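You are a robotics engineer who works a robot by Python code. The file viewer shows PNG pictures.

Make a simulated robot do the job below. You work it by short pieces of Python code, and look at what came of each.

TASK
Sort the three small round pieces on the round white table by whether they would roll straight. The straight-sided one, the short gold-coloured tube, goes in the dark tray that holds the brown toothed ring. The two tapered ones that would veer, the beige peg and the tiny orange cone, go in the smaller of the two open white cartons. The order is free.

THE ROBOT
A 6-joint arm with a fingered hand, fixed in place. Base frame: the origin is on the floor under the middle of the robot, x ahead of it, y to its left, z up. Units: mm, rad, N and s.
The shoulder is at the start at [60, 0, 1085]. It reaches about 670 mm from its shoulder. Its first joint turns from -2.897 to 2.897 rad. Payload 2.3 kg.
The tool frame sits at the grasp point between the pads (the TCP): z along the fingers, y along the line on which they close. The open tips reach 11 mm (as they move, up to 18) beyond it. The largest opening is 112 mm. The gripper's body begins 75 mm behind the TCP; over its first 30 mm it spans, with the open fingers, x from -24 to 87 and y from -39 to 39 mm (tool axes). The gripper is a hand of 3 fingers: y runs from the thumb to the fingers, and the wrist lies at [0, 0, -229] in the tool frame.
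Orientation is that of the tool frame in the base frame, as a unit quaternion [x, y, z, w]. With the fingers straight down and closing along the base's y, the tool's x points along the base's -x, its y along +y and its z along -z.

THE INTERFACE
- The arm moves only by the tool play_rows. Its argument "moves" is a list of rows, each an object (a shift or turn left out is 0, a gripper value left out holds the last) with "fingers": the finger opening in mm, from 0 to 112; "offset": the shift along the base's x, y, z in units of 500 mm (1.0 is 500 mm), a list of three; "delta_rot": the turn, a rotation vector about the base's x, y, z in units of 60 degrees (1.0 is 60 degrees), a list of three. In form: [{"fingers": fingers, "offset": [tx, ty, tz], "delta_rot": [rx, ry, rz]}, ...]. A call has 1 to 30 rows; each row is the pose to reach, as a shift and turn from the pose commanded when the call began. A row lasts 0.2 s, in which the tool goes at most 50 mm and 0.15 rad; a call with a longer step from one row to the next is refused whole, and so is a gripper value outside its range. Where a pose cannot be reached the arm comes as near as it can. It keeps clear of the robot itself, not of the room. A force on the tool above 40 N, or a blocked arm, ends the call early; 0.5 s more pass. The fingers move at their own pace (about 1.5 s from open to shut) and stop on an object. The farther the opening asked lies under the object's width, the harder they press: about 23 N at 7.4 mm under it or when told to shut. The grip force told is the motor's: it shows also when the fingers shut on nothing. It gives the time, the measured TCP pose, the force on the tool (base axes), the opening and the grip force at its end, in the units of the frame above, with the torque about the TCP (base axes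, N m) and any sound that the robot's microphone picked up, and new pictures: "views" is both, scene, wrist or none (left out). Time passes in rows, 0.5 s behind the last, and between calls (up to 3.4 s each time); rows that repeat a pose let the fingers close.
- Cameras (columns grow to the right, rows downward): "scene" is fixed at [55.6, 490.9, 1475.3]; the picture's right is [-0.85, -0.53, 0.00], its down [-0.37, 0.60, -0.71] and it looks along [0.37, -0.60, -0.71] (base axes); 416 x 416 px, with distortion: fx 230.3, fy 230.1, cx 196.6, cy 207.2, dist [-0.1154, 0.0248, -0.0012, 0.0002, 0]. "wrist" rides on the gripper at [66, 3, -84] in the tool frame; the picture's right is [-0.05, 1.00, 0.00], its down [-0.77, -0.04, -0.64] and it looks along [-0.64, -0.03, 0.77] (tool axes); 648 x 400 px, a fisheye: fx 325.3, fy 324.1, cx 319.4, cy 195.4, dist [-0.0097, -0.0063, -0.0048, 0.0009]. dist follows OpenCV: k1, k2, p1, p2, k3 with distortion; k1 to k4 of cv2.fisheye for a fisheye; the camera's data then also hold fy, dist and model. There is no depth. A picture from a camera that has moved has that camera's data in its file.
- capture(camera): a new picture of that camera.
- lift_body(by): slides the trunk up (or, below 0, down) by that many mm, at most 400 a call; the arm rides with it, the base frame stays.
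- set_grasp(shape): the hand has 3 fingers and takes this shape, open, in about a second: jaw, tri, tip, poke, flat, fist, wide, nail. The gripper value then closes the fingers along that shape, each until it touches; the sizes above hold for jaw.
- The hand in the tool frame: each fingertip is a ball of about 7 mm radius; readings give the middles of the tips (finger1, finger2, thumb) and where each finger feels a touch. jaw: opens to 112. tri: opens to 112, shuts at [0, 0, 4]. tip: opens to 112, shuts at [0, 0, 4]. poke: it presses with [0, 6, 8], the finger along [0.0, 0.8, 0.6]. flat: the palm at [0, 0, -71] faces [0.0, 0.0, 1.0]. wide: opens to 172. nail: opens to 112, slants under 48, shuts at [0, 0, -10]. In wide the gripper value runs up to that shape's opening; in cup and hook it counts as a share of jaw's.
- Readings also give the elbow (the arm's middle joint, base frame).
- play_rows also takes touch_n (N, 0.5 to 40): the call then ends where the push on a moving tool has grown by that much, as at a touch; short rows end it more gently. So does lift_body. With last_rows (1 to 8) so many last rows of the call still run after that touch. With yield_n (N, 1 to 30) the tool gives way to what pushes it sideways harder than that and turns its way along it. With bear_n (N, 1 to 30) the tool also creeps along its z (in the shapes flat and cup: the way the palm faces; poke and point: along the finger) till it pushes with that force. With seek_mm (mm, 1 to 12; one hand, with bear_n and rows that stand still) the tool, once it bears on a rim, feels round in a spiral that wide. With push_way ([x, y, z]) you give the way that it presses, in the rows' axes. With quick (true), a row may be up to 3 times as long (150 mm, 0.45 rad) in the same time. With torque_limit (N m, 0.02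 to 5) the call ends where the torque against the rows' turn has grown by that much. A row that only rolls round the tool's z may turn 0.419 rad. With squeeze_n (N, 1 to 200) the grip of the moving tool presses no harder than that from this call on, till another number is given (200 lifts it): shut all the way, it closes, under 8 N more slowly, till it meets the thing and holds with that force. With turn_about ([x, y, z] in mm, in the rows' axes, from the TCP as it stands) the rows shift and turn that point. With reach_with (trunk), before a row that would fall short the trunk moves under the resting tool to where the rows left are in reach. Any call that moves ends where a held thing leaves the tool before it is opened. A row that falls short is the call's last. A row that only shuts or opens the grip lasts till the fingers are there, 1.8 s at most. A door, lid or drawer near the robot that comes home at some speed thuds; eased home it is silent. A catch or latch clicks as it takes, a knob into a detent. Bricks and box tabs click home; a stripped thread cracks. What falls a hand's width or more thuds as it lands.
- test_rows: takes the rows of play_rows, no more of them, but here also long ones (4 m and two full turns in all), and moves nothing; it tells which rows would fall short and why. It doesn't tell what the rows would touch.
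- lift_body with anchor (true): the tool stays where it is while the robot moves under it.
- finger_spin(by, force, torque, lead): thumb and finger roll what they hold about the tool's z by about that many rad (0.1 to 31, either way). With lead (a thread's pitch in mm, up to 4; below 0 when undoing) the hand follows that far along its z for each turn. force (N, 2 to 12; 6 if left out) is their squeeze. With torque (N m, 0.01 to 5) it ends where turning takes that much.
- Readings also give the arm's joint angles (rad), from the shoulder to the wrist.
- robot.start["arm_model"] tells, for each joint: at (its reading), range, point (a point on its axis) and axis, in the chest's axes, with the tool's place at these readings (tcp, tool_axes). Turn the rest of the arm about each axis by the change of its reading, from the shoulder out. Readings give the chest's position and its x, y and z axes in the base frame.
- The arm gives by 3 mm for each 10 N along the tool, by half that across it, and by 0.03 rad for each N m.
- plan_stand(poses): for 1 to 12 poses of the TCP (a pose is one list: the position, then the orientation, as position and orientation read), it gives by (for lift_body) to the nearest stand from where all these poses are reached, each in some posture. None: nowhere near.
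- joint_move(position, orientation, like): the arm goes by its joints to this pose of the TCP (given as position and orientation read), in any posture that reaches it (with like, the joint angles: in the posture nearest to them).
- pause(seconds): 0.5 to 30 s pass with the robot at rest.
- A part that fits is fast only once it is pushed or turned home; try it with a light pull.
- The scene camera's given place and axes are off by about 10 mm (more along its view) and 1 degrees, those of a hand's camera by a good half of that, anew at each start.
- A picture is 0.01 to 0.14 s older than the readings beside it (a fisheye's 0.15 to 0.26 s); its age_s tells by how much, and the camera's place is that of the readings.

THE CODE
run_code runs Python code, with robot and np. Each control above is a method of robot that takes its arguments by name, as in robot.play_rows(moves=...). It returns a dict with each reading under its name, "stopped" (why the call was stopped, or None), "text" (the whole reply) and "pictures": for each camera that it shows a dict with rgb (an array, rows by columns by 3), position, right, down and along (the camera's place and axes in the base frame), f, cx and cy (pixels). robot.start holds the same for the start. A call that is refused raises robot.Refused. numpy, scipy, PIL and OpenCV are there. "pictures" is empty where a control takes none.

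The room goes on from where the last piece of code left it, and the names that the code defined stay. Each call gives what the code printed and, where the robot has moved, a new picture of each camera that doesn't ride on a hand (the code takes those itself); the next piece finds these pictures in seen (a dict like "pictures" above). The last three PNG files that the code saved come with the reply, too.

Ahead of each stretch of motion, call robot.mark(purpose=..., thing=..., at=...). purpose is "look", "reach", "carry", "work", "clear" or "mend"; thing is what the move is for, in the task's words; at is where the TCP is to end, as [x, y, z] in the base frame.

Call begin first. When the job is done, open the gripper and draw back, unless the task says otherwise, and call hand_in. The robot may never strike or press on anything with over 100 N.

Request:
begin()

```text
The code runs in /workdir/runs/start0.
time: 0.0
position: [281.1, -179.8, 1129.8]
orientation: [0.0, 1.0, 0.0, 0.001]
wrist_force: [0.0, -0.5, 1.1]
ft_torque: [0.0, 0.01, -0.01]
opening: 112.0
gripper_force: 0.1
shape: jaw
fingertips: [[10.4, 61.6, 5.5], [-9.6, 61.9, 5.0], [0.3, -63.0, 4.1]]
joint angles: [0.686, 0.216, 0.0, 1.23, -0.712, 2.091, -2.967]
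elbow: [121.8, -51.4, 1302.8]
trunk travel left (down, up): [-440.0, 150.0]
chest position: [-1.4, 0.2, 1084.8]
chest axes: [[1.0, 0.0004, 0.0007], [-0.0004, 1.0, -0.0007], [-0.0007, 0.0007, 1.0]]
at 0 s; pictures: scene
```

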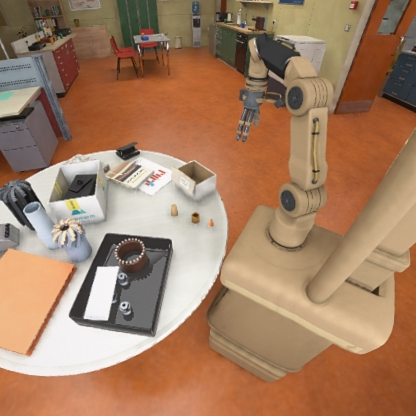

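```python
import cv2, json
from PIL import Image
print({k:v for k,v in robot.start.items() if k not in('pictures',)})
s=robot.start['pictures']['scene']
print({k:v for k,v in s.items() if k!='rgb'})
Image.fromarray(s['rgb']).resize((1248,1248),Image.LANCZOS).save('s0.png')
r=robot.capture(camera='wrist')
w=r['pictures']['wrist']
print({k:v for k,v in w.items() if k!='rgb'})
Image.fromarray(w['rgb']).resize((1296,800),Image.LANCZOS).save('w0.png')
Image.fromarray(s['rgb'][140:260,130:250]).resize((1080,1080),Image.BICUBIC).save('s0c.png')
```

```text
{'stopped': None, 'text': 'time: 0.0\nposition: [281.1, -179.8, 1129.8]\norientation: [0.0, 1.0, 0.0, 0.001]\nwrist_force: [0.0, -0.5, 1.1]\nft_torque: [0.0, 0.01, -0.01]\nopening: 112.0\ngripper_force: 0.1\nshape: jaw\nfingertips: [[10.4, 61.6, 5.5], [-9.6, 61.9, 5.0], [0.3, -63.0, 4.1]]\njoint angles: [0.686, 0.216, 0.0, 1.23, -0.712, 2.091, -2.967]\nelbow: [121.8, -51.4, 1302.8]\ntrunk travel left (down, up): [-440.0, 150.0]\nchest position: [-1.4, 0.2, 1084.8]\nchest axes: [[1.0, 0.0004, 0.0007], [-0.0004, 1.0, -0.0007], [-0.0007, 0.0007, 1.0]]', 'time': 0.0, 'position': [281.1, -179.8, 1129.8], 'orientation': [0.0, 1.0, 0.0, 0.001], 'wrist_force': [0.0, -0.5, 1.1], 'ft_torque': [0.0, 0.01, -0.01], 'opening': 112.0, 'gripper_force': 0.1, 'shape': 'jaw', 'fingertips': [[10.4, 61.6, 5.5], [-9.6, 61.9, 5.0], [0.3, -63.0, 4.1]], 'joint angles': [0.686, 0.216, 0.0, 1.23, -0.712, 2.091, -2.967], 'elbow': [121.8, -51.4, 1302.8], 'trunk travel left (down, up)': [-440.0, 150.0], 'chest position': [-1.4, 0.2, 1084.8], 'chest axes': [[1.0, 0.0004, 0.0007], [-0.0004, 1.0, -0.0007], [-0.0007, 0.0007, 1.0]], 'arm_model': {'at': [0.68557, 0.21677, 0.0, 1.23028, -0.7114, 2.09143, -2.96793], 'range': [[-2.86234, 2.86234], [-1.46608, 2.05949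], [0.0, 0.0], [0.03491, 2.56563], [-2.86234, 2.86234], [-2.86234, 2.86234], [-3.00197, 3.00197]], 'point': [[60.6, -0.6, -141.2], [60.7, -0.7, 0.1], [72.2, -10.1, 67.1], [121.7, -50.6, 217.0], [170.7, -90.7, 255.0], [281.1, -180.9, 272.6], [281.1, -180.9, 202.6]], 'axis': [[-0.0007, 0.0007, -1.0], [0.6331, 0.7741, 0.0001], [0.0, 0.0, 0.0], [0.6331, 0.7741, 0.0001], [0.7683, -0.6283, 0.1225], [0.8531, 0.1497, -0.4998], [0.0003, 0.001, -1.0]], 'slides': [False, False, False, False, False, False, False], 'tcp': [281.1, -180.7, 43.9], 'tool_axes': [[-1.0, 0.0006, -0.0003], [0.0006, 1.0, 0.001], [0.0003, 0.001, -1.0]]}}
{'position': array([  55.6,  490.9, 1475.3]), 'right': array([-0.8501, -0.5266,  0.    ]), 'down': array([-0.3734,  0.6028, -0.7051]), 'along': array([ 0.3713, -0.5994, -0.7091]), 'f': 230.3, 'cx': 196.6, 'cy': 207.2, 'fy': 230.1, 'dist': array([-0.1154,  0.0248, -0.0012,  0.0002,  0.    ]), 'model': 'radial', 'age_s': 0.074}
{'position': array([ 213.7, -176.6, 1211.5]), 'right': array([0.0486, 0.9988, 0.0012]), 'down': array([ 0.7692, -0.0382,  0.6379]), 'along': array([ 0.6371, -0.0301, -0.7701]), 'f': 325.3, 'cx': 319.4, 'cy': 195.4, 'fy': 324.1, 'dist': array([-0.0097, -0.0063, -0.0048,  0.0009]), 'model': 'fisheye', 'age_s': 0.161}
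at 0 s; pictures: s0.png, w0.png, s0c.png
```

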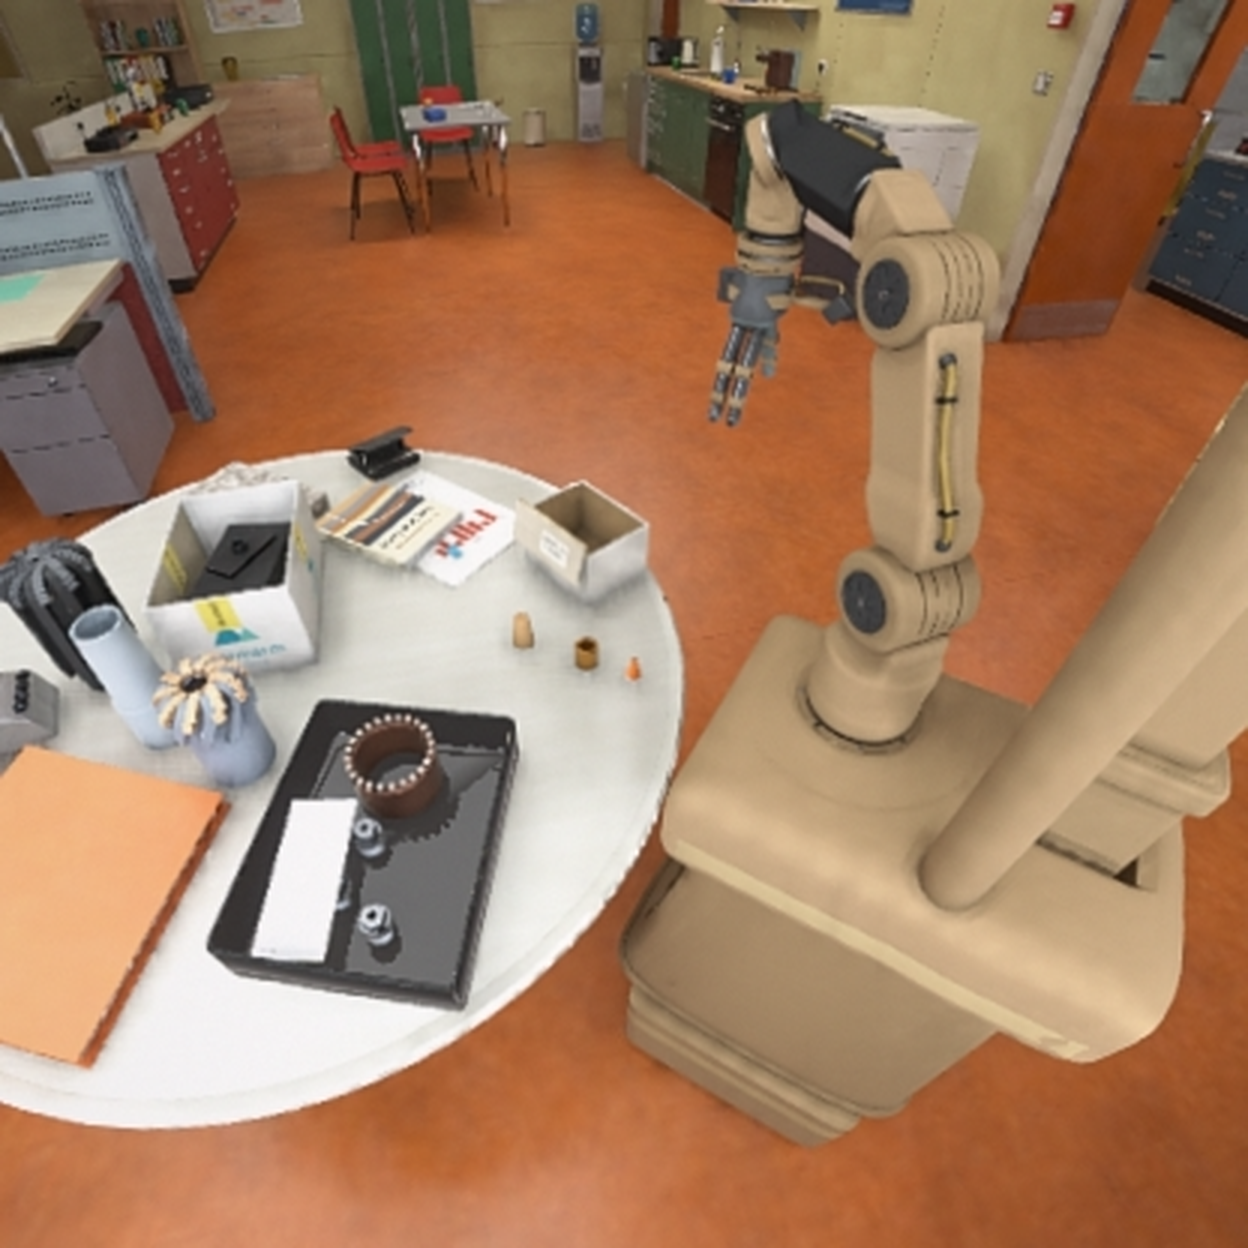

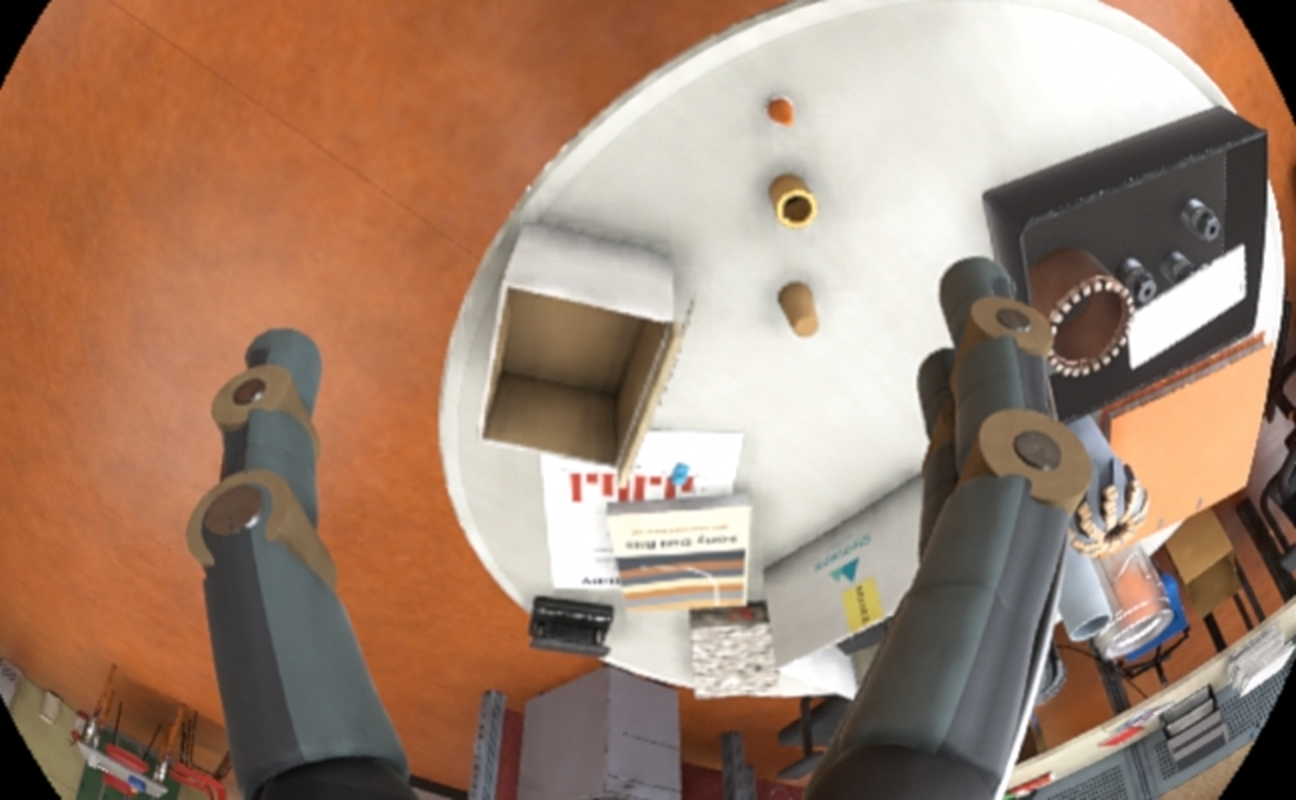

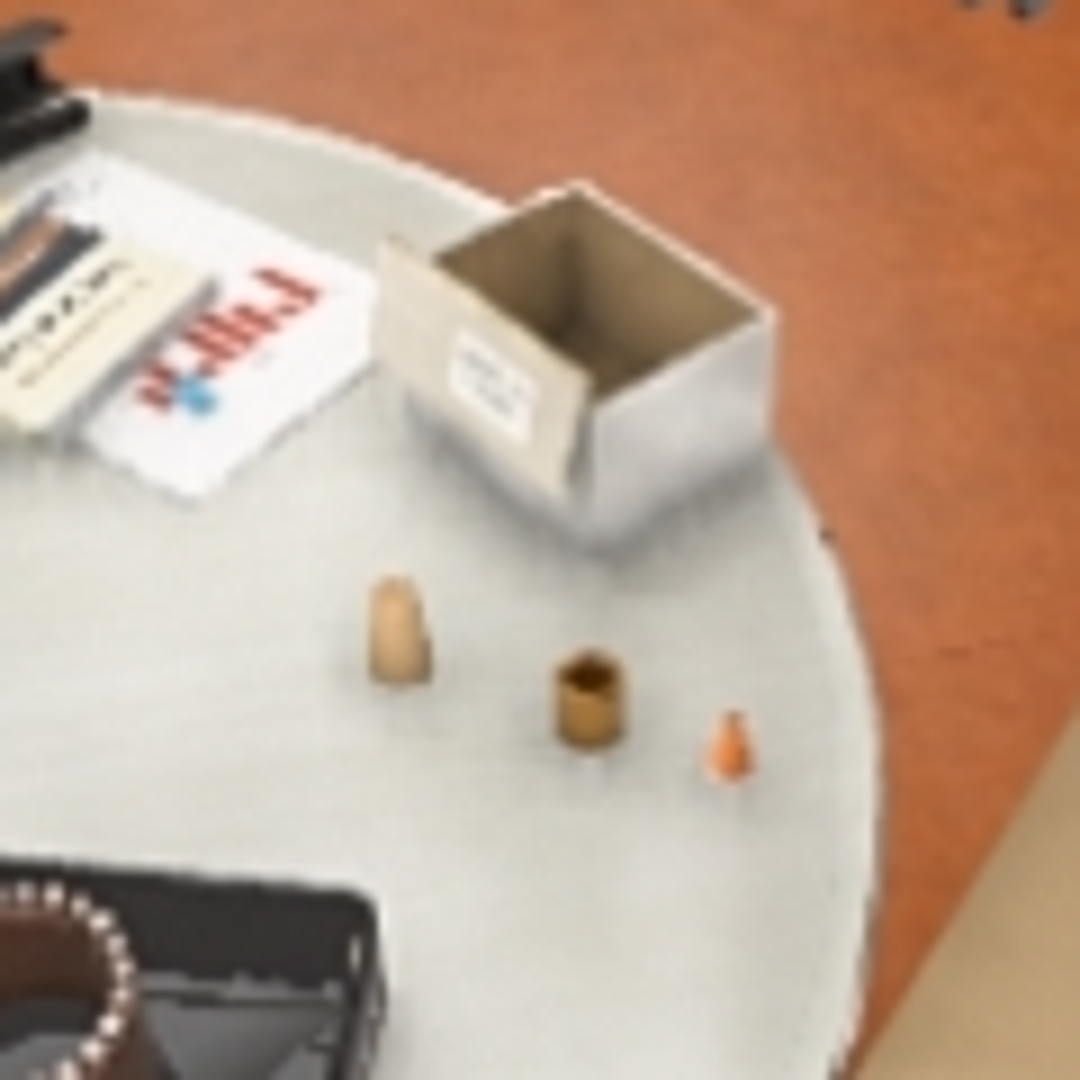

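```python
from scipy.spatial.transform import Rotation as R
def ray(c,u,v):
    K=np.array([[c['f'],0,c['cx']],[0,c.get('fy',c['f']),c['cy']],[0,0,1.]])
    p=np.array([[[u,v]]],float)
    if c['model']=='fisheye':
        x,y=cv2.fisheye.undistortPoints(p,K,np.array(c['dist'],float))[0,0]
    else:
        x,y=cv2.undistortPointsIter(p,K,np.array(c['dist'],float),None,None,(3,100,1e-9))[0,0]
    d=x*np.array(c['right'])+y*np.array(c['down'])+np.array(c['along'])
    return np.array(c['position'],float),d/np.linalg.norm(d)
def proj(c,P):
    K=np.array([[c['f'],0,c['cx']],[0,c.get('fy',c['f']),c['cy']],[0,0,1.]])
    P=np.atleast_2d(P).astype(float)-c['position']
    Q=np.stack([P@c['right'],P@c['down'],P@c['along']],1)
    if c['model']=='fisheye':
        return cv2.fisheye.projectPoints(Q[:,None],np.zeros(3),np.zeros(3),K,np.array(c['dist'],float))[0][:,0]
    return cv2.projectPoints(Q[:,None],np.zeros(3),np.zeros(3),K,np.array(c['dist'],float))[0][:,0]
def tri(*obs):
    A=np.zeros((3,3));b=np.zeros(3);rs=[ray(*o) for o in obs]
    for o,d in rs:
        M=np.eye(3)-np.outer(d,d);A+=M;b+=M@o
    P=np.linalg.solve(A,b)
    return P.round(1),[round(float(np.linalg.norm(np.cross(P-o,d))),1) for o,d in rs]
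def onz(c,u,v,z):
    o,d=ray(c,u,v);return (o+d*(z-o[2])/d[2]).round(1)
def crop(c,x0,y0,x1,y1,k,name,pts=None,grid=10):
    im=cv2.resize(c['rgb'][y0:y1,x0:x1],None,fx=k,fy=k,interpolation=cv2.INTER_CUBIC)
    im=np.ascontiguousarray(im)
    for x in range((x0//grid+1)*grid,x1,grid):
        X=int((x-x0+.5)*k);cv2.line(im,(X,0),(X,8),(0,0,255),1);cv2.putText(im,str(x),(X-12,20),0,.35,(0,0,255),1)
    for y in range((y0//grid+1)*grid,y1,grid):
        Y=int((y-y0+.5)*k);cv2.line(im,(0,Y),(8,Y),(0,0,255),1);cv2.putText(im,str(y),(10,Y+4),0,.35,(0,0,255),1)
    if pts is not None:
        for u,v in pts: cv2.circle(im,(int((u-x0+.5)*k),int((v-y0+.5)*k)),2,(0,255,0),-1)
    Image.fromarray(im).save(name)
s0=s;w0=w
crop(w0,340,30,440,180,8,'a.png')
crop(w0,220,100,370,260,7,'b.png')
S=lambda X,Y:(s0,130+X/9-.5,140+Y/9-.5)
W=lambda X,Y:(w0,X/2-.5,Y/2-.5)
print('tube top',tri(S(590,672),W(796,208)))
print('peg top',tri(S(396,588),W(805,326)))
print('cone top',tri(S(735,714),W(787,121)))
print('box c near-left(y+)',tri(S(597,408),W(673,321)))
print('box c near y-',tri(S(772,314),W(505,286)))
print('box c far y-',tri(S(578,183),W(484,438)))
print('box c far y+',tri(S(432,258),W(618,466)))
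print('flap',tri(S(588,375),W(694,298)),tri(S(385,237),W(622,484)))
print('box bottom',tri(S(597,545),W(670,257)),tri(S(768,440),W(524,225)))
```

```text
tube top (array([409. , -68.6, 767.5]), [0.8, 0.8])
peg top (array([509.5, -55.6, 780.3]), [1.8, 1.8])
cone top (array([338.6, -79.6, 769.8]), [0.2, 0.2])
box c near-left(y+) (array([ 464.8, -165.2,  834.1]), [1.4, 1.4])
box c near y- (array([ 430.4, -278.7,  832.1]), [1.0, 1.0])
box c far y- (array([ 574. , -322.6,  833.7]), [3.5, 3.5])
box c far y+ (array([ 595.6, -212.6,  845. ]), [0.8, 0.8])
flap (array([ 448.2, -151.1,  858.9]), [15.8, 15.8]) (array([ 622.6, -211.5,  845.2]), [4.3, 4.3])
box bottom (array([ 462.8, -163.5,  744.5]), [2.6, 2.6]) (array([ 424.6, -276.7,  750.1]), [3.0, 3.0])
at 0 s; pictures: a.png, b.png
```

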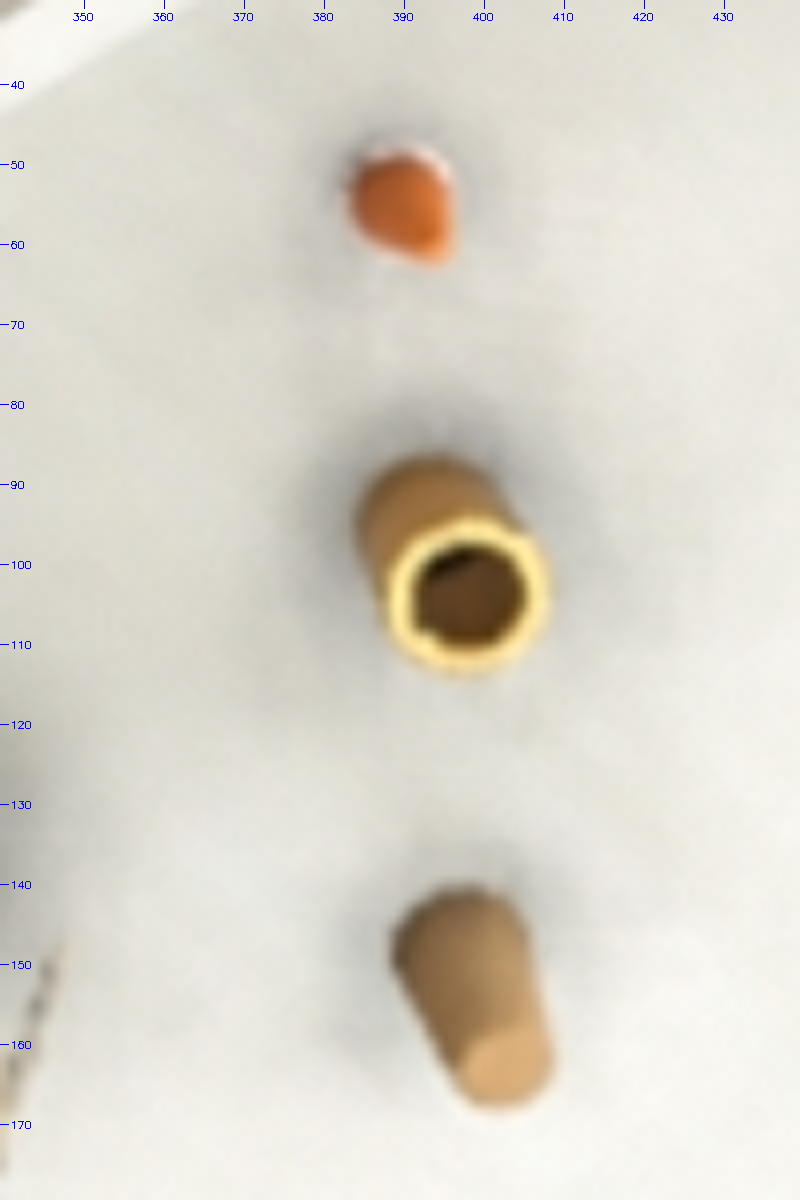

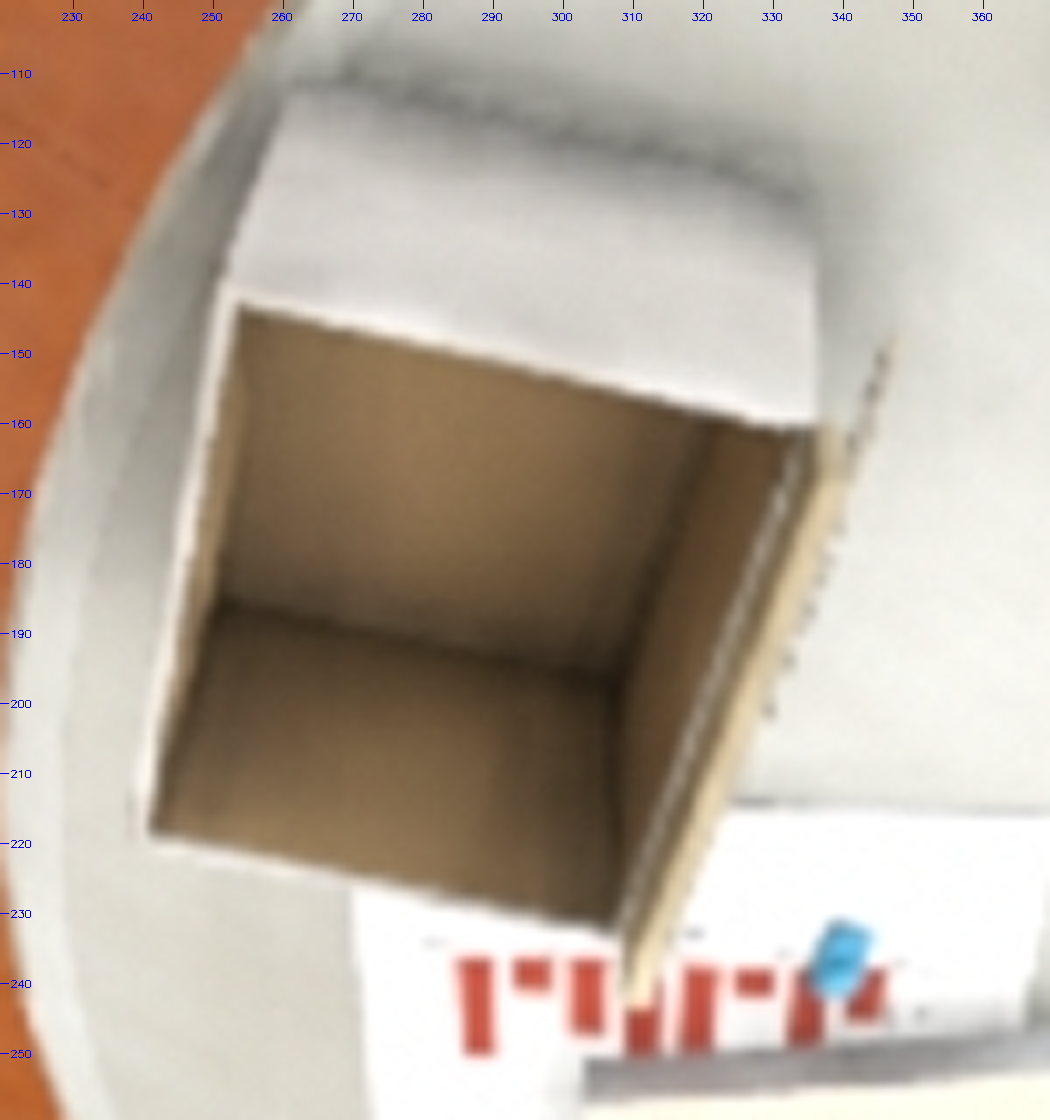

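```python
crop(s0,60,220,190,345,8,'a.png')
crop(w0,480,40,648,220,6,'b.png')
S3=lambda X,Y:(s0,X/3-.5,Y/3-.5)
print('tube base',tri(S(590,724),(w0,393,95.5)))
print('peg base',tri(S(399,664),(w0,397,148.5)))
print('cone base',tri(S(731,766),(w0,389.3,54.5)))
print('tray c1',tri(S3(517,716),W(984,192)))
print('tray c2',tri(S3(468,1004),W(1266,130)))
print('ring top',tri(S3(391,752),W(1090,326)))
print('bolt1',tri(S3(375,915),W(1210,228)))
print('bolt2',tri(S3(366,830),W(1143,289)))
print('paper corner',tri(S(195,497),W(744,433)))
```

```text
tube base (array([409.8, -68.3, 731.4]), [0.1, 0.1])
peg base (array([512.1, -53.6, 729.3]), [0.2, 0.2])
cone base (array([338.9, -78.1, 735. ]), [1.0, 1.0])
tray c1 (array([401.4,  89.7, 772. ]), [13.4, 13.4])
tray c2 (array([261.3, 396.8, 791.7]), [12.4, 12.4])
ring top (array([500.6, 224.1, 794.3]), [0.1, 0.1])
bolt1 (array([393.5, 376.5, 770.1]), [2.8, 2.8])
bolt2 (array([472.7, 307.8, 765.4]), [2.2, 2.2])
paper corner (array([672.6, -91.8, 733. ]), [2.3, 2.3])
at 0 s; pictures: a.png, b.png
```

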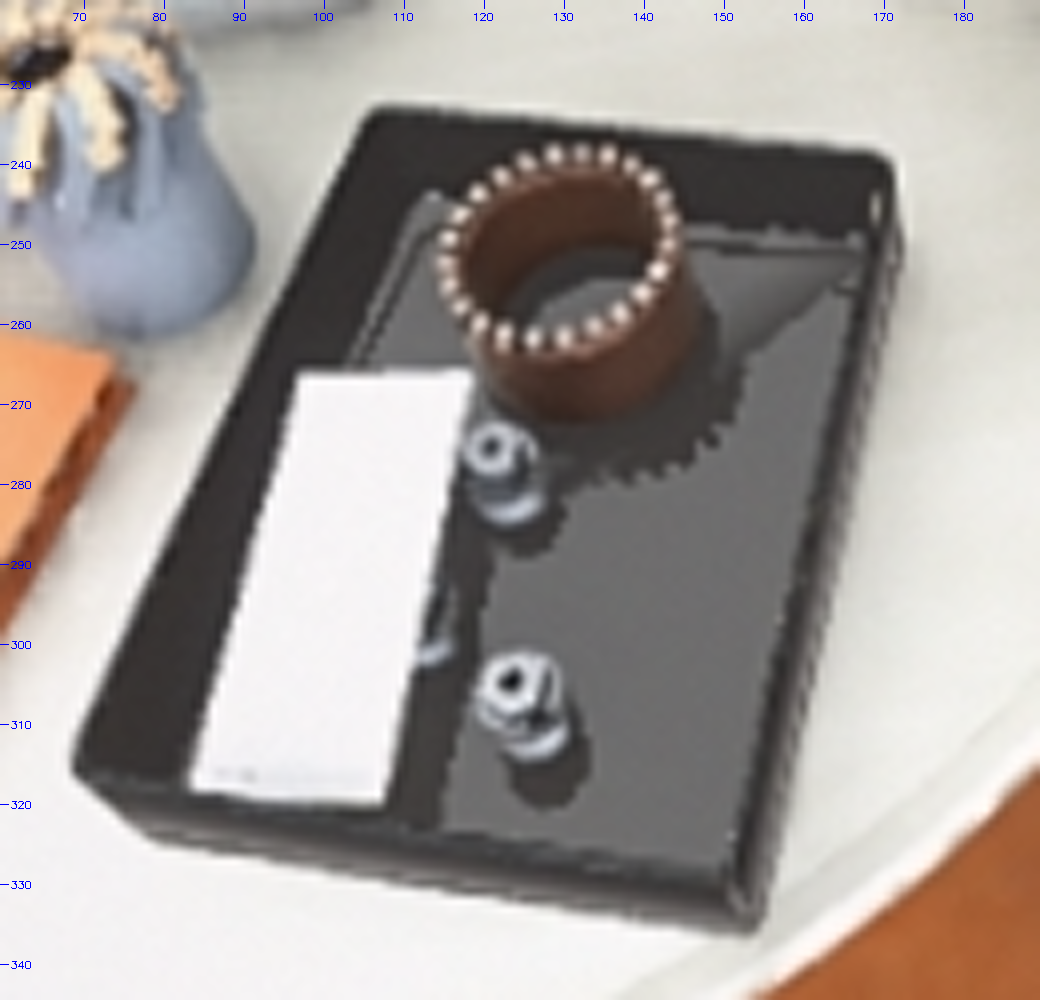

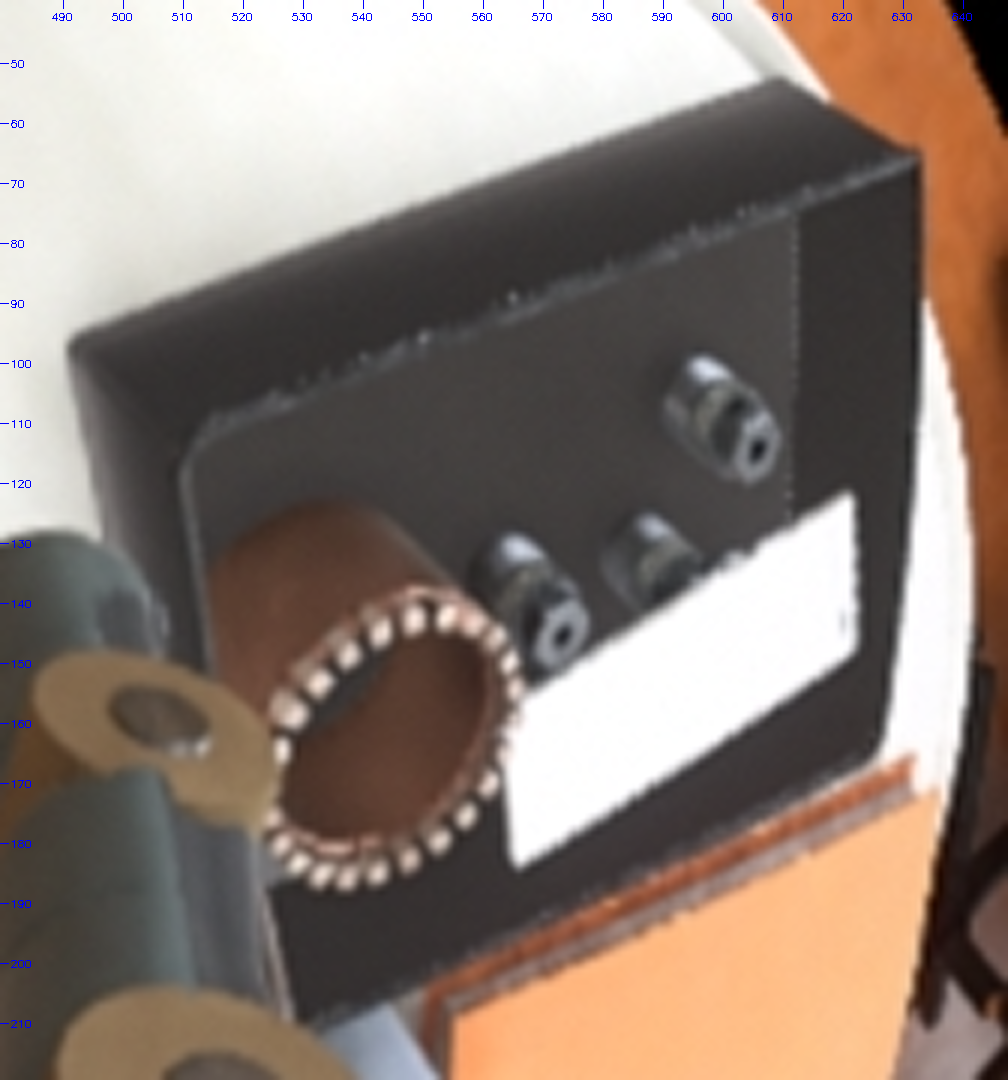

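```python
print('tray c1',tri((s0,170,240),(w0,512,113)))
print('tray c2',tri((s0,153,334),(w0,632,66)))
print('tray c3',tri((s0,69.5,315),(w0,626,165)))
print('tray b1',tri((s0,172,249),(w0,492,97)))
for nm,uv in dict(c1=(170,240),c2=(153,334),c3=(69.5,315),c4=(106,233.5)).items(): print(nm,onz(s0,*uv,790))
for uv in [(150,295),(145,300),(152,280),(140,295)]: print(uv,onz(s0,*uv,737))
print('card',tri((s0,118.5,266),(w0,563,156)),tri((s0,107,319.5),(w0,621,122)))
def cur():
    return np.array(last['position']),R.from_quat(last['orientation'])
last=robot.start
cmdP=np.array(robot.start['position']); cmdR=R.from_quat(robot.start['orientation'])
DOWN=R.from_quat([0,1,0,0])
def Rz(deg): return R.from_euler('z',deg,degrees=True)*DOWN
def row(P,Rr,f=None,P0=None,R0=None):
    P0=cmdP if P0 is None else P0; R0=cmdR if R0 is None else R0
    d={'offset':[float(x) for x in (np.array(P)-P0)/500],'delta_rot':[float(x) for x in (Rr*R0.inv()).as_rotvec()/(np.pi/3)]}
    if f is not None:d['fingers']=float(f)
    return d
for yaw in (0,-20,20):
    t=robot.test_rows(moves=[row([409,-68,850],Rz(yaw)),row([409,-68,750],Rz(yaw)),row([409,-68,850],Rz(yaw)),row([390,260,850],Rz(yaw)),row([390,260,755],Rz(yaw)),row([390,260,850],Rz(yaw)),row([339,-78,850],Rz(yaw)),row([339,-78,745],Rz(yaw)),row([339,-78,900],Rz(yaw)),row([520,-245,900],Rz(yaw)),row([520,-245,750],Rz(yaw))])
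    print(yaw,t['text'])
```

```text
tray c1 (array([403.1, 113.7, 799.3]), [0.0, 0.0])
tray c2 (array([266.6, 399.9, 789.5]), [10.9, 10.9])
tray c3 (array([496.9, 498.3, 797.6]), [3.6, 3.6])
tray b1 (array([404.2, 108.7, 735.1]), [0.2, 0.2])
c1 [407.9 108.5 790. ]
c2 [255.1 399.4 790. ]
c3 [497.5 498.4 790. ]
c4 [634.8 215.9 790. ]
(150, 295) [356.7 299.8 737. ]
(145, 300) [359.5 322.3 737. ]
(152, 280) [385.7 253.  737. ]
(140, 295) [384.9 318.1 737. ]
card (array([499.2, 288.1, 775.6]), [1.3, 1.3]) (array([403.9, 441.3, 774.6]), [3.1, 3.1])
0 would fall short: row 10, 11 (row 10: the arm is stretched; short by 82.0 mm and 0.0 rad; no clear posture reaches the last pose from here; with reach_with the robot looks for a place from which the rows are in reach)
fingertips at the last pose, as now bent (base frame): [[509.0, -183.0, 744.0], [529.0, -183.0, 744.0], [519.0, -308.0, 745.0]]
-20 would fall short: row 10, 11 (row 10: the arm is stretched; short by 82.0 mm and 0.0 rad; no clear posture reaches the last pose from here; with reach_with the robot looks for a place from which the rows are in reach)
fingertips at the last pose, as now bent (base frame): [[531.0, -183.0, 744.0], [550.0, -190.0, 744.0], [498.0, -304.0, 745.0]]
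20 would fall short: row 10, 11 (row 10: the arm is stretched; short by 82.0 mm and 0.0 rad; no clear posture reaches the last pose from here; with reach_with the robot looks for a place from which the rows are in reach)
fingertips at the last pose, as now bent (base frame): [[489.0, -190.0, 744.0], [507.0, -183.0, 744.0], [541.0, -304.0, 745.0]]
at 0 s; pictures: scene
```

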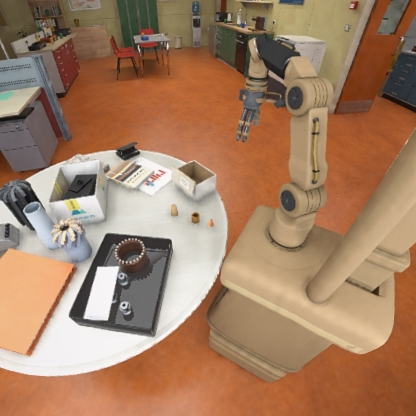

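```python
for z in (850,900,940):
    print(z,[onz(s0,X/3-.5,Y/3-.5,z) for X,Y in[(668,790),(775,620),(865,735)]])
E=np.array([onz(s0,X/3-.5,Y/3-.5,732) for X,Y in[(683,670),(670,800),(600,915),(450,1050),(200,1128),(520,470),(400,450),(200,480)]])
print(E)
A=np.c_[2*E[:,:2],np.ones(len(E))];sol=np.linalg.lstsq(A,(E[:,:2]**2).sum(1),rcond=None)[0];print('table centre',sol[:2],'r',np.sqrt(sol[2]+sol[0]**2+sol[1]**2))
def ori(yaw,tilt=0,az=0):
    # yaw of the hand, then lean so that the fingers point outward along azimuth az
    a=np.radians(az); ax=np.array([np.sin(a),-np.cos(a),0])
    return R.from_rotvec(ax*np.radians(tilt))*Rz(yaw)
print(ori(-197,25,-22).as_matrix().round(2))
def pose(P,Rr): return [float(x) for x in P]+[float(x) for x in Rr.as_quat()]
for tilt,P in [(22,(519,-244,748)),(25,(519,-244,748)),(28,(540,-250,748)),(31,(550,-254,765))]:
    r=robot.plan_stand(poses=[pose((409,-68,750),Rz(-60)),pose((385,255,755),Rz(-120)),pose((339,-78,745),Rz(-197)),pose(P,ori(-197,tilt,-24)),pose(np.array(P)+[-20,7,115],ori(-197,tilt,-24))])
    print(tilt,P,r['text'])
crop(s0,225,30,305,150,9,'a.png',pts=proj(s0,np.array(robot.start['position'])+DOWN.apply([[0,0,0],[10,62,5],[-10,62,5],[0,-63,4],[0,0,-229],[66,3,-84],[-24,39,-75],[24,39,-75],[-24,39,-116],[24,39,-116],[87,0,-75]])))
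```

```text
850 [array([186.9, 128.1, 850. ]), array([ 184.1, -167.4,  850. ]), array([ 29.3, -48.5, 850. ])]
900 [array([176.4, 157.1, 900. ]), array([ 173.8, -114.8,  900. ]), array([ 31.4,  -5.4, 900. ])]
940 [array([168. , 180.3, 940. ]), array([165.6, -72.6, 940. ]), array([ 33.1,  29.2, 940. ])]
[[ 284.1 -126.   732. ]
 [ 203.    70.8  732. ]
 [ 201.4  237.7  732. ]
 [ 253.4  431.8  732. ]
 [ 404.7  618.1  732. ]
 [ 787.  -424.1  732. ]
 [1045.7 -357.8  732. ]
 [1329.1  -67.3  732. ]]
table centre [788.13981788 171.35651081] r 591.0302562957733
[[ 0.87 -0.3   0.39]
 [-0.26 -0.95 -0.16]
 [ 0.42  0.04 -0.91]]
22 (519, -244, 748) by: None
25 (519, -244, 748) by: None
28 (540, -250, 748) by: None
31 (550, -254, 765) by: None
at 0 s; pictures: scene, a.png
```

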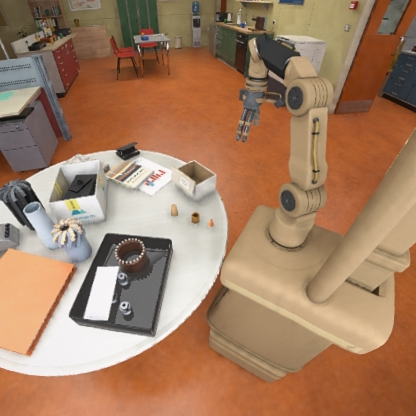

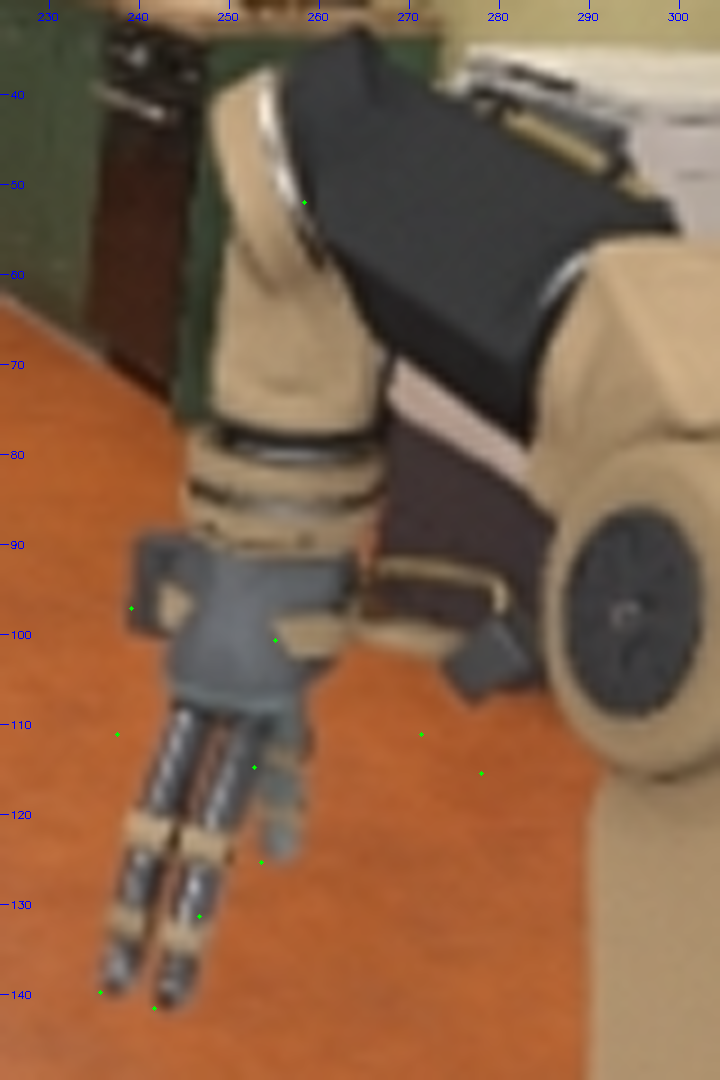

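```python
from scipy.optimize import least_squares
am=robot.start['arm_model']
AT=np.array(am['at']);PT=np.array(am['point']);AX=np.array(am['axis']);RG=np.array(am['range'])
J=[0,1,3,4,5,6]
CH=np.array(robot.start['chest position']);CA=np.array(robot.start['chest axes']).T
def fk(q,dz=0):
    Rm=np.eye(3);t=np.zeros(3)
    for j in J:
        Rj=R.from_rotvec(AX[j]/np.linalg.norm(AX[j])*(q[j]-AT[j])).as_matrix()
        t=t+Rm@(PT[j]-Rj@PT[j]);Rm=Rm@Rj
    return CH+[0,0,dz]+CA@(Rm@np.array(am['tcp'])+t),R.from_matrix(CA@Rm@np.array(am['tool_axes']).T)
def ik(P,Rr,q0,dz=0):
    def f(x):
        q=np.zeros(7);q[J]=x;p,r=fk(q,dz)
        return np.r_[p-P,(r*Rr.inv()).as_rotvec()*200]
    lo,hi=RG[J,0],RG[J,1]
    s=least_squares(f,np.clip(np.array(q0)[J],lo+1e-4,hi-1e-4),bounds=(lo,hi))
    q=np.zeros(7);q[J]=s.x;return q,float(np.linalg.norm(s.fun))
print(fk(AT)[0])
def chain(ws,dz=0,q=AT,n=6):
    p,r=fk(q,dz)
    for P,Rr in ws:
        P=np.array(P,float);dv=(Rr*r.inv()).as_rotvec();em=0
        for i in range(1,n+1):
            q,e=ik(p+(P-p)*i/n,R.from_rotvec(dv*i/n)*r,q,dz);em=max(em,e)
        p,r=P,Rr
        print(P,q.round(2),round(e,1),round(em,1))
    return q
for dz in (0,-60,-120):
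    print('dz',dz)
    chain([((409,-68,750),Rz(-60)),((385,255,755),Rz(-120)),((339,-78,745),Rz(-197)),((500,-237,863),ori(-197,25,-24)),((519,-244,748),ori(-197,25,-24))],dz)
for P,Rr in [((409,-68,750),Rz(-60)),((385,255,755),Rz(-120)),((339,-78,745),Rz(-197)),((500,-237,863),ori(-197,25,-24)),((519,-244,748),ori(-197,25,-24)),((519,-244,748),ori(-197,30,-24)),((519,-244,748),ori(-197,35,-24)),((519,-244,748),ori(-17,30,-24)),((519,-244,748),ori(-107,30,-24))]:
    print(P,robot.plan_stand(poses=[pose(P,Rr)])['text'])
```

```text
[ 279.74155 -180.35683 1129.02326]
dz 0
[409. -68. 750.] [ 0.19  1.18  0.    1.43 -0.16  0.62 -0.87] 0.0 0.0
[385. 255. 755.] [-0.66  1.41  0.    0.84 -0.28  1.04  0.91] 0.0 0.0
[339. -78. 745.] [ 0.27  1.05  0.    1.86 -0.07  0.26  1.53] 0.0 0.0
[ 500. -237.  863.] [ 0.51  1.07  0.    1.13 -0.07  0.6   1.15] 0.0 0.0
[ 519. -244.  748.] [ 0.5   1.68  0.    0.4  -0.13  0.73  1.13] 0.0 0.0
dz -60
[409. -68. 750.] [ 0.19  0.97  0.    1.53 -0.19  0.75 -0.91] 0.0 0.0
[385. 255. 755.] [-0.66  1.2   0.    0.99 -0.3   1.12  0.88] 0.0 0.0
[339. -78. 745.] [ 0.27  0.81  0.    1.96 -0.11  0.42  1.49] 0.0 0.0
[ 500. -237.  863.] [ 0.51  0.93  0.    1.1  -0.14  0.78  1.11] 0.0 0.0
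[ 519. -244.  748.] [ 0.5   1.36  0.    0.79 -0.1   0.66  1.15] 0.0 0.0
dz -120
[409. -68. 750.] [ 0.19  0.79  0.    1.55 -0.25  0.93 -0.96] 0.0 0.0
[385. 255. 755.] [-0.66  1.04  0.    1.01 -0.36  1.29  0.83] 0.0 0.0
[339. -78. 745.] [ 0.27  0.6   0.    1.99 -0.17  0.64  1.43] 0.0 0.0
[ 500. -237.  863.] [ 0.51  0.85  0.    0.97 -0.23  1.04  1.06] 0.0 0.0
[ 519. -244.  748.] [ 0.5   1.17  0.    0.88 -0.14  0.76  1.13] 0.0 0.0
(409, -68, 750) by: -100.0
(385, 255, 755) by: -100.0
(339, -78, 745) by: 0.0
(500, -237, 863) by: 0.0
(519, -244, 748) by: None
(519, -244, 748) by: -100.0
(519, -244, 748) by: -100.0
(519, -244, 748) by: -100.0
(519, -244, 748) by: -100.0
at 0 s; pictures: scene
```

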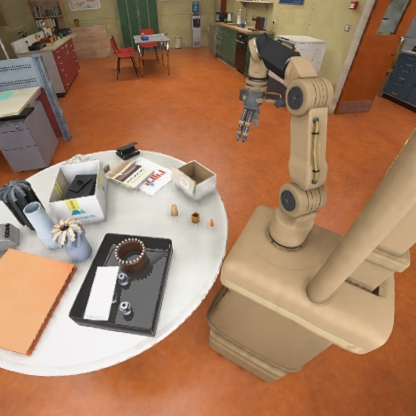

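```python
from scipy.interpolate import CubicSpline, PchipInterpolator
from scipy.spatial.transform import Slerp
cmdF=112.
def build(ws,f=None,step=42,rstep=0.135,fspan=(0,1),minrows=2):
    # ws: list of (P,R) after the present commanded pose; smooth path, eased at both ends
    Ps=np.array([cmdP]+[w[0] for w in ws],float);Rs=R.concatenate([cmdR]+[w[1] for w in ws])
    seg=[max(np.linalg.norm(Ps[i+1]-Ps[i])/step,(Rs[i+1]*Rs[i].inv()).magnitude()/rstep,1e-3) for i in range(len(ws))]
    T=np.r_[0,np.cumsum(seg)]
    sp=PchipInterpolator(T,Ps) if len(ws)>1 else (lambda t:Ps[0]+np.outer(t/T[-1],Ps[1]-Ps[0]))
    sl=Slerp(T,Rs)
    tt=np.linspace(0,T[-1],600);pp=sp(tt);rr=sl(tt)
    c=np.maximum(np.linalg.norm(np.diff(pp,axis=0),axis=1)/step,(rr[1:]*rr[:-1].inv()).magnitude()/rstep);C=np.r_[0,np.cumsum(c+1e-9)]
    n=max(minrows,int(np.ceil(C[-1]+1.3)))
    wts=np.ones(n)
    if n>=4: wts[0]=.6;wts[-1]=.35;wts[-2]=.75
    elif n>=2: wts[-1]=.5
    u=np.cumsum(wts)/wts.sum();t=np.clip(np.interp(u*C[-1],C,tt),0,T[-1])
    pp=sp(t);rr=sl(t);rows=[]
    for i in range(n):
        ff=None
        if f is not None:
            a=np.clip((u[i]-fspan[0])/(fspan[1]-fspan[0]),0,1);ff=f if a>0 else cmdF
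        rows.append(row(pp[i],rr[i],ff))
    return rows,pp,rr
def show(r):
    print({k:r.get(k) for k in ('stopped','time','position','orientation','wrist_force','opening','gripper_force','fingertips','joint angles','chest position')})
    ex=[l for l in r['text'].split('\n') if not any(l.startswith(k) for k in('time','position','orientation','wrist_force','ft_torque','opening','gripper_force','shape','fingertips:','joint angles','elbow','trunk travel','chest'))]
    print(ex)
def play(rows,endP,endR,f=None,**kw):
    global cmdP,cmdR,cmdF,last
    r=robot.play_rows(moves=rows,**kw);last=r
    if r['stopped']: cmdP=np.array(r['position']);cmdR=R.from_quat(r['orientation'])
    else: cmdP=np.array(endP,float);cmdR=endR
    if f is not None: cmdF=f
    show(r);return r
def go(ws,f=None,step=42,fspan=(0,1),test=True,**kw):
    rows,pp,rr=build(ws,f,step,fspan=fspan)
    if test:
        t=robot.test_rows(moves=rows)['text']
        if 'fall short' in t and not t.startswith('no row'): print('TEST',t); return None
    print(len(rows),'rows')
    return play(rows,ws[-1][0],ws[-1][1],f,**kw)
print(robot.test_rows(moves=[row([300,-170,1100],Rz(0))])['text'])
robot.mark(purpose='reach',thing='short gold-coloured tube',at=[409,-68,752])
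r=robot.lift_body(by=-70);show(r);last=r
cmdP=np.array(r['position']);cmdR=R.from_quat(r['orientation'])
r=go([((385,-90,915),Rz(-33)),((409,-68,825),Rz(-45))],f=58)
if r is not None:
    w1=robot.capture(camera='wrist')['pictures']['wrist']
    Image.fromarray(w1['rgb']).resize((1296,800),Image.LANCZOS).save('w.png')
```

```text
every row is in reach
fingertips at the last pose, as now bent (base frame): [[289.0, -108.0, 1094.0], [309.0, -108.0, 1094.0], [299.0, -233.0, 1095.0]]
{'stopped': None, 'time': 1.4, 'position': [280.0, -179.9, 1059.6], 'orientation': [0.0, 1.0, -0.001, 0.001], 'wrist_force': [-0.2, -1.2, -0.5], 'opening': 112.0, 'gripper_force': 0.1, 'fingertips': [[10.4, 61.6, 5.5], [-9.6, 61.9, 5.0], [0.3, -63.0, 4.1]], 'joint angles': [0.688, 0.218, 0.0, 1.225, -0.714, 2.096, -2.972], 'chest position': [0.4, 0.2, 1014.6]}
[]
9 rows
{'stopped': None, 'time': 4.2, 'position': [409.9, -68.2, 823.7], 'orientation': [0.381, 0.925, 0.002, 0.001], 'wrist_force': [0.0, -0.1, -0.8], 'opening': 57.6, 'gripper_force': 0.0, 'fingertips': [[10.3, 34.5, 4.0], [-9.7, 35.3, 3.7], [0.1, -37.0, 3.9]], 'joint angles': [0.195, 0.731, 0.0, 1.534, -0.269, 1.025, -1.264], 'chest position': [0.9, 0.5, 1014.6]}
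["joints allow a turn about the tool's z of: [4.189, -1.745]"]
at 4 s; pictures: scene, w.png
```

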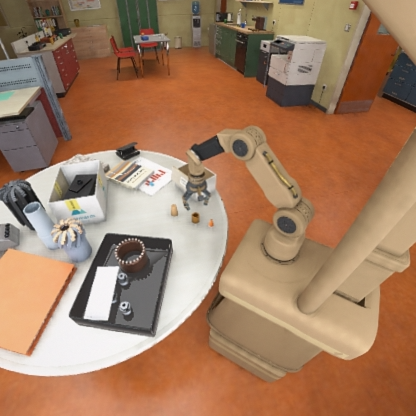

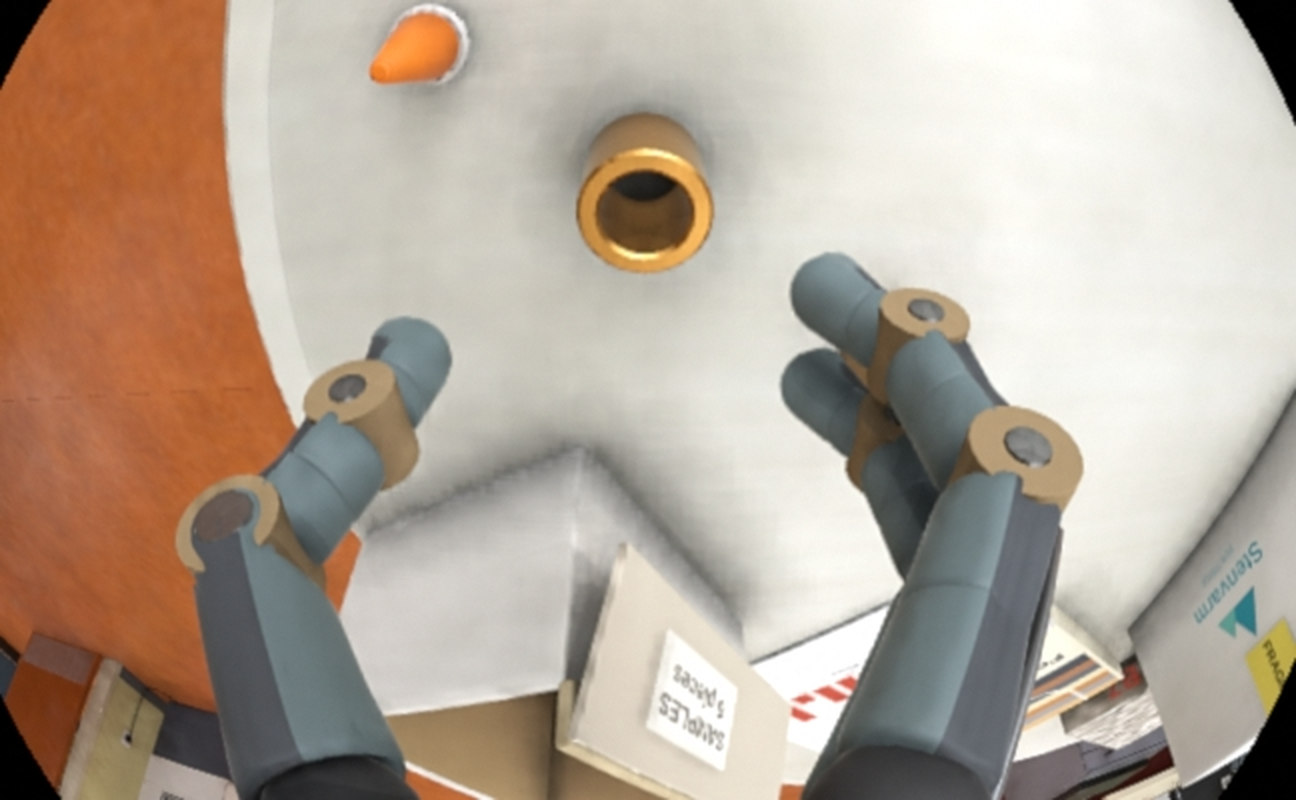

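```python
st1=last
def tips(st): return np.array(st['position'])+R.from_quat(st['orientation']).apply(np.array(st['fingertips']))
def circ(c,P,r,n=40,Rr=None):
    a=np.linspace(0,2*np.pi,n,endpoint=False);return proj(c,np.array(P)+r*np.c_[np.cos(a),np.sin(a),0*a])
def ball(c,P,r=7,n=24):
    d=P-c['position'];d/=np.linalg.norm(d);u=np.cross(d,[0,1,.3]);u/=np.linalg.norm(u);v=np.cross(d,u)
    a=np.linspace(0,2*np.pi,n,endpoint=False);return proj(c,P+r*(np.outer(np.cos(a),u)+np.outer(np.sin(a),v)))
print(proj(w1,tips(st1)))
W1=lambda X,Y:(w1,X/2-.5,Y/2-.5)
print('tube top',tri((w0,398,104),W1(645,210)),tri((w0,398,104),W1(645,210),S(590,672)))
print('cone top',tri(W(787,121),W1(380,73)))
print('cone base',tri((w0,389.3,54.5),W1(432,44)))
print('box corner',tri(W(673,321),W1(560,690)),tri(W(670,257),W1(582,450)),tri(W(524,225),W1(362,538)))
crop(w1,170,0,450,230,4,'a.png',pts=np.vstack([ball(w1,p) for p in tips(st1)]+[circ(w1,[409,-68.5,767],15),circ(w1,[409,-68.5,732],15)]))
crop(w0,100,110,540,230,3,'b.png',pts=np.vstack([ball(w0,p) for p in tips(robot.start)]))
```

```text
[[421.15935135 152.7501311 ]
 [415.84422944 199.90483731]
 [212.34396841 185.82482158]]
tube top (array([411.5, -65.7, 759. ]), [1.1, 1.1]) (array([408.9, -66.2, 767.3]), [1.6, 3.4, 2.2])
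cone top (array([339.9, -77.4, 762.9]), [1.1, 1.1])
cone base (array([341.1, -75.6, 727.1]), [1.2, 1.2])
box corner (array([ 467.6, -164.9,  828.3]), [0.6, 0.6]) (array([ 468.1, -163.2,  729.2]), [0.2, 0.2]) (array([ 428. , -280.3,  732.7]), [1.2, 1.2])
at 4 s; pictures: a.png, b.png
```

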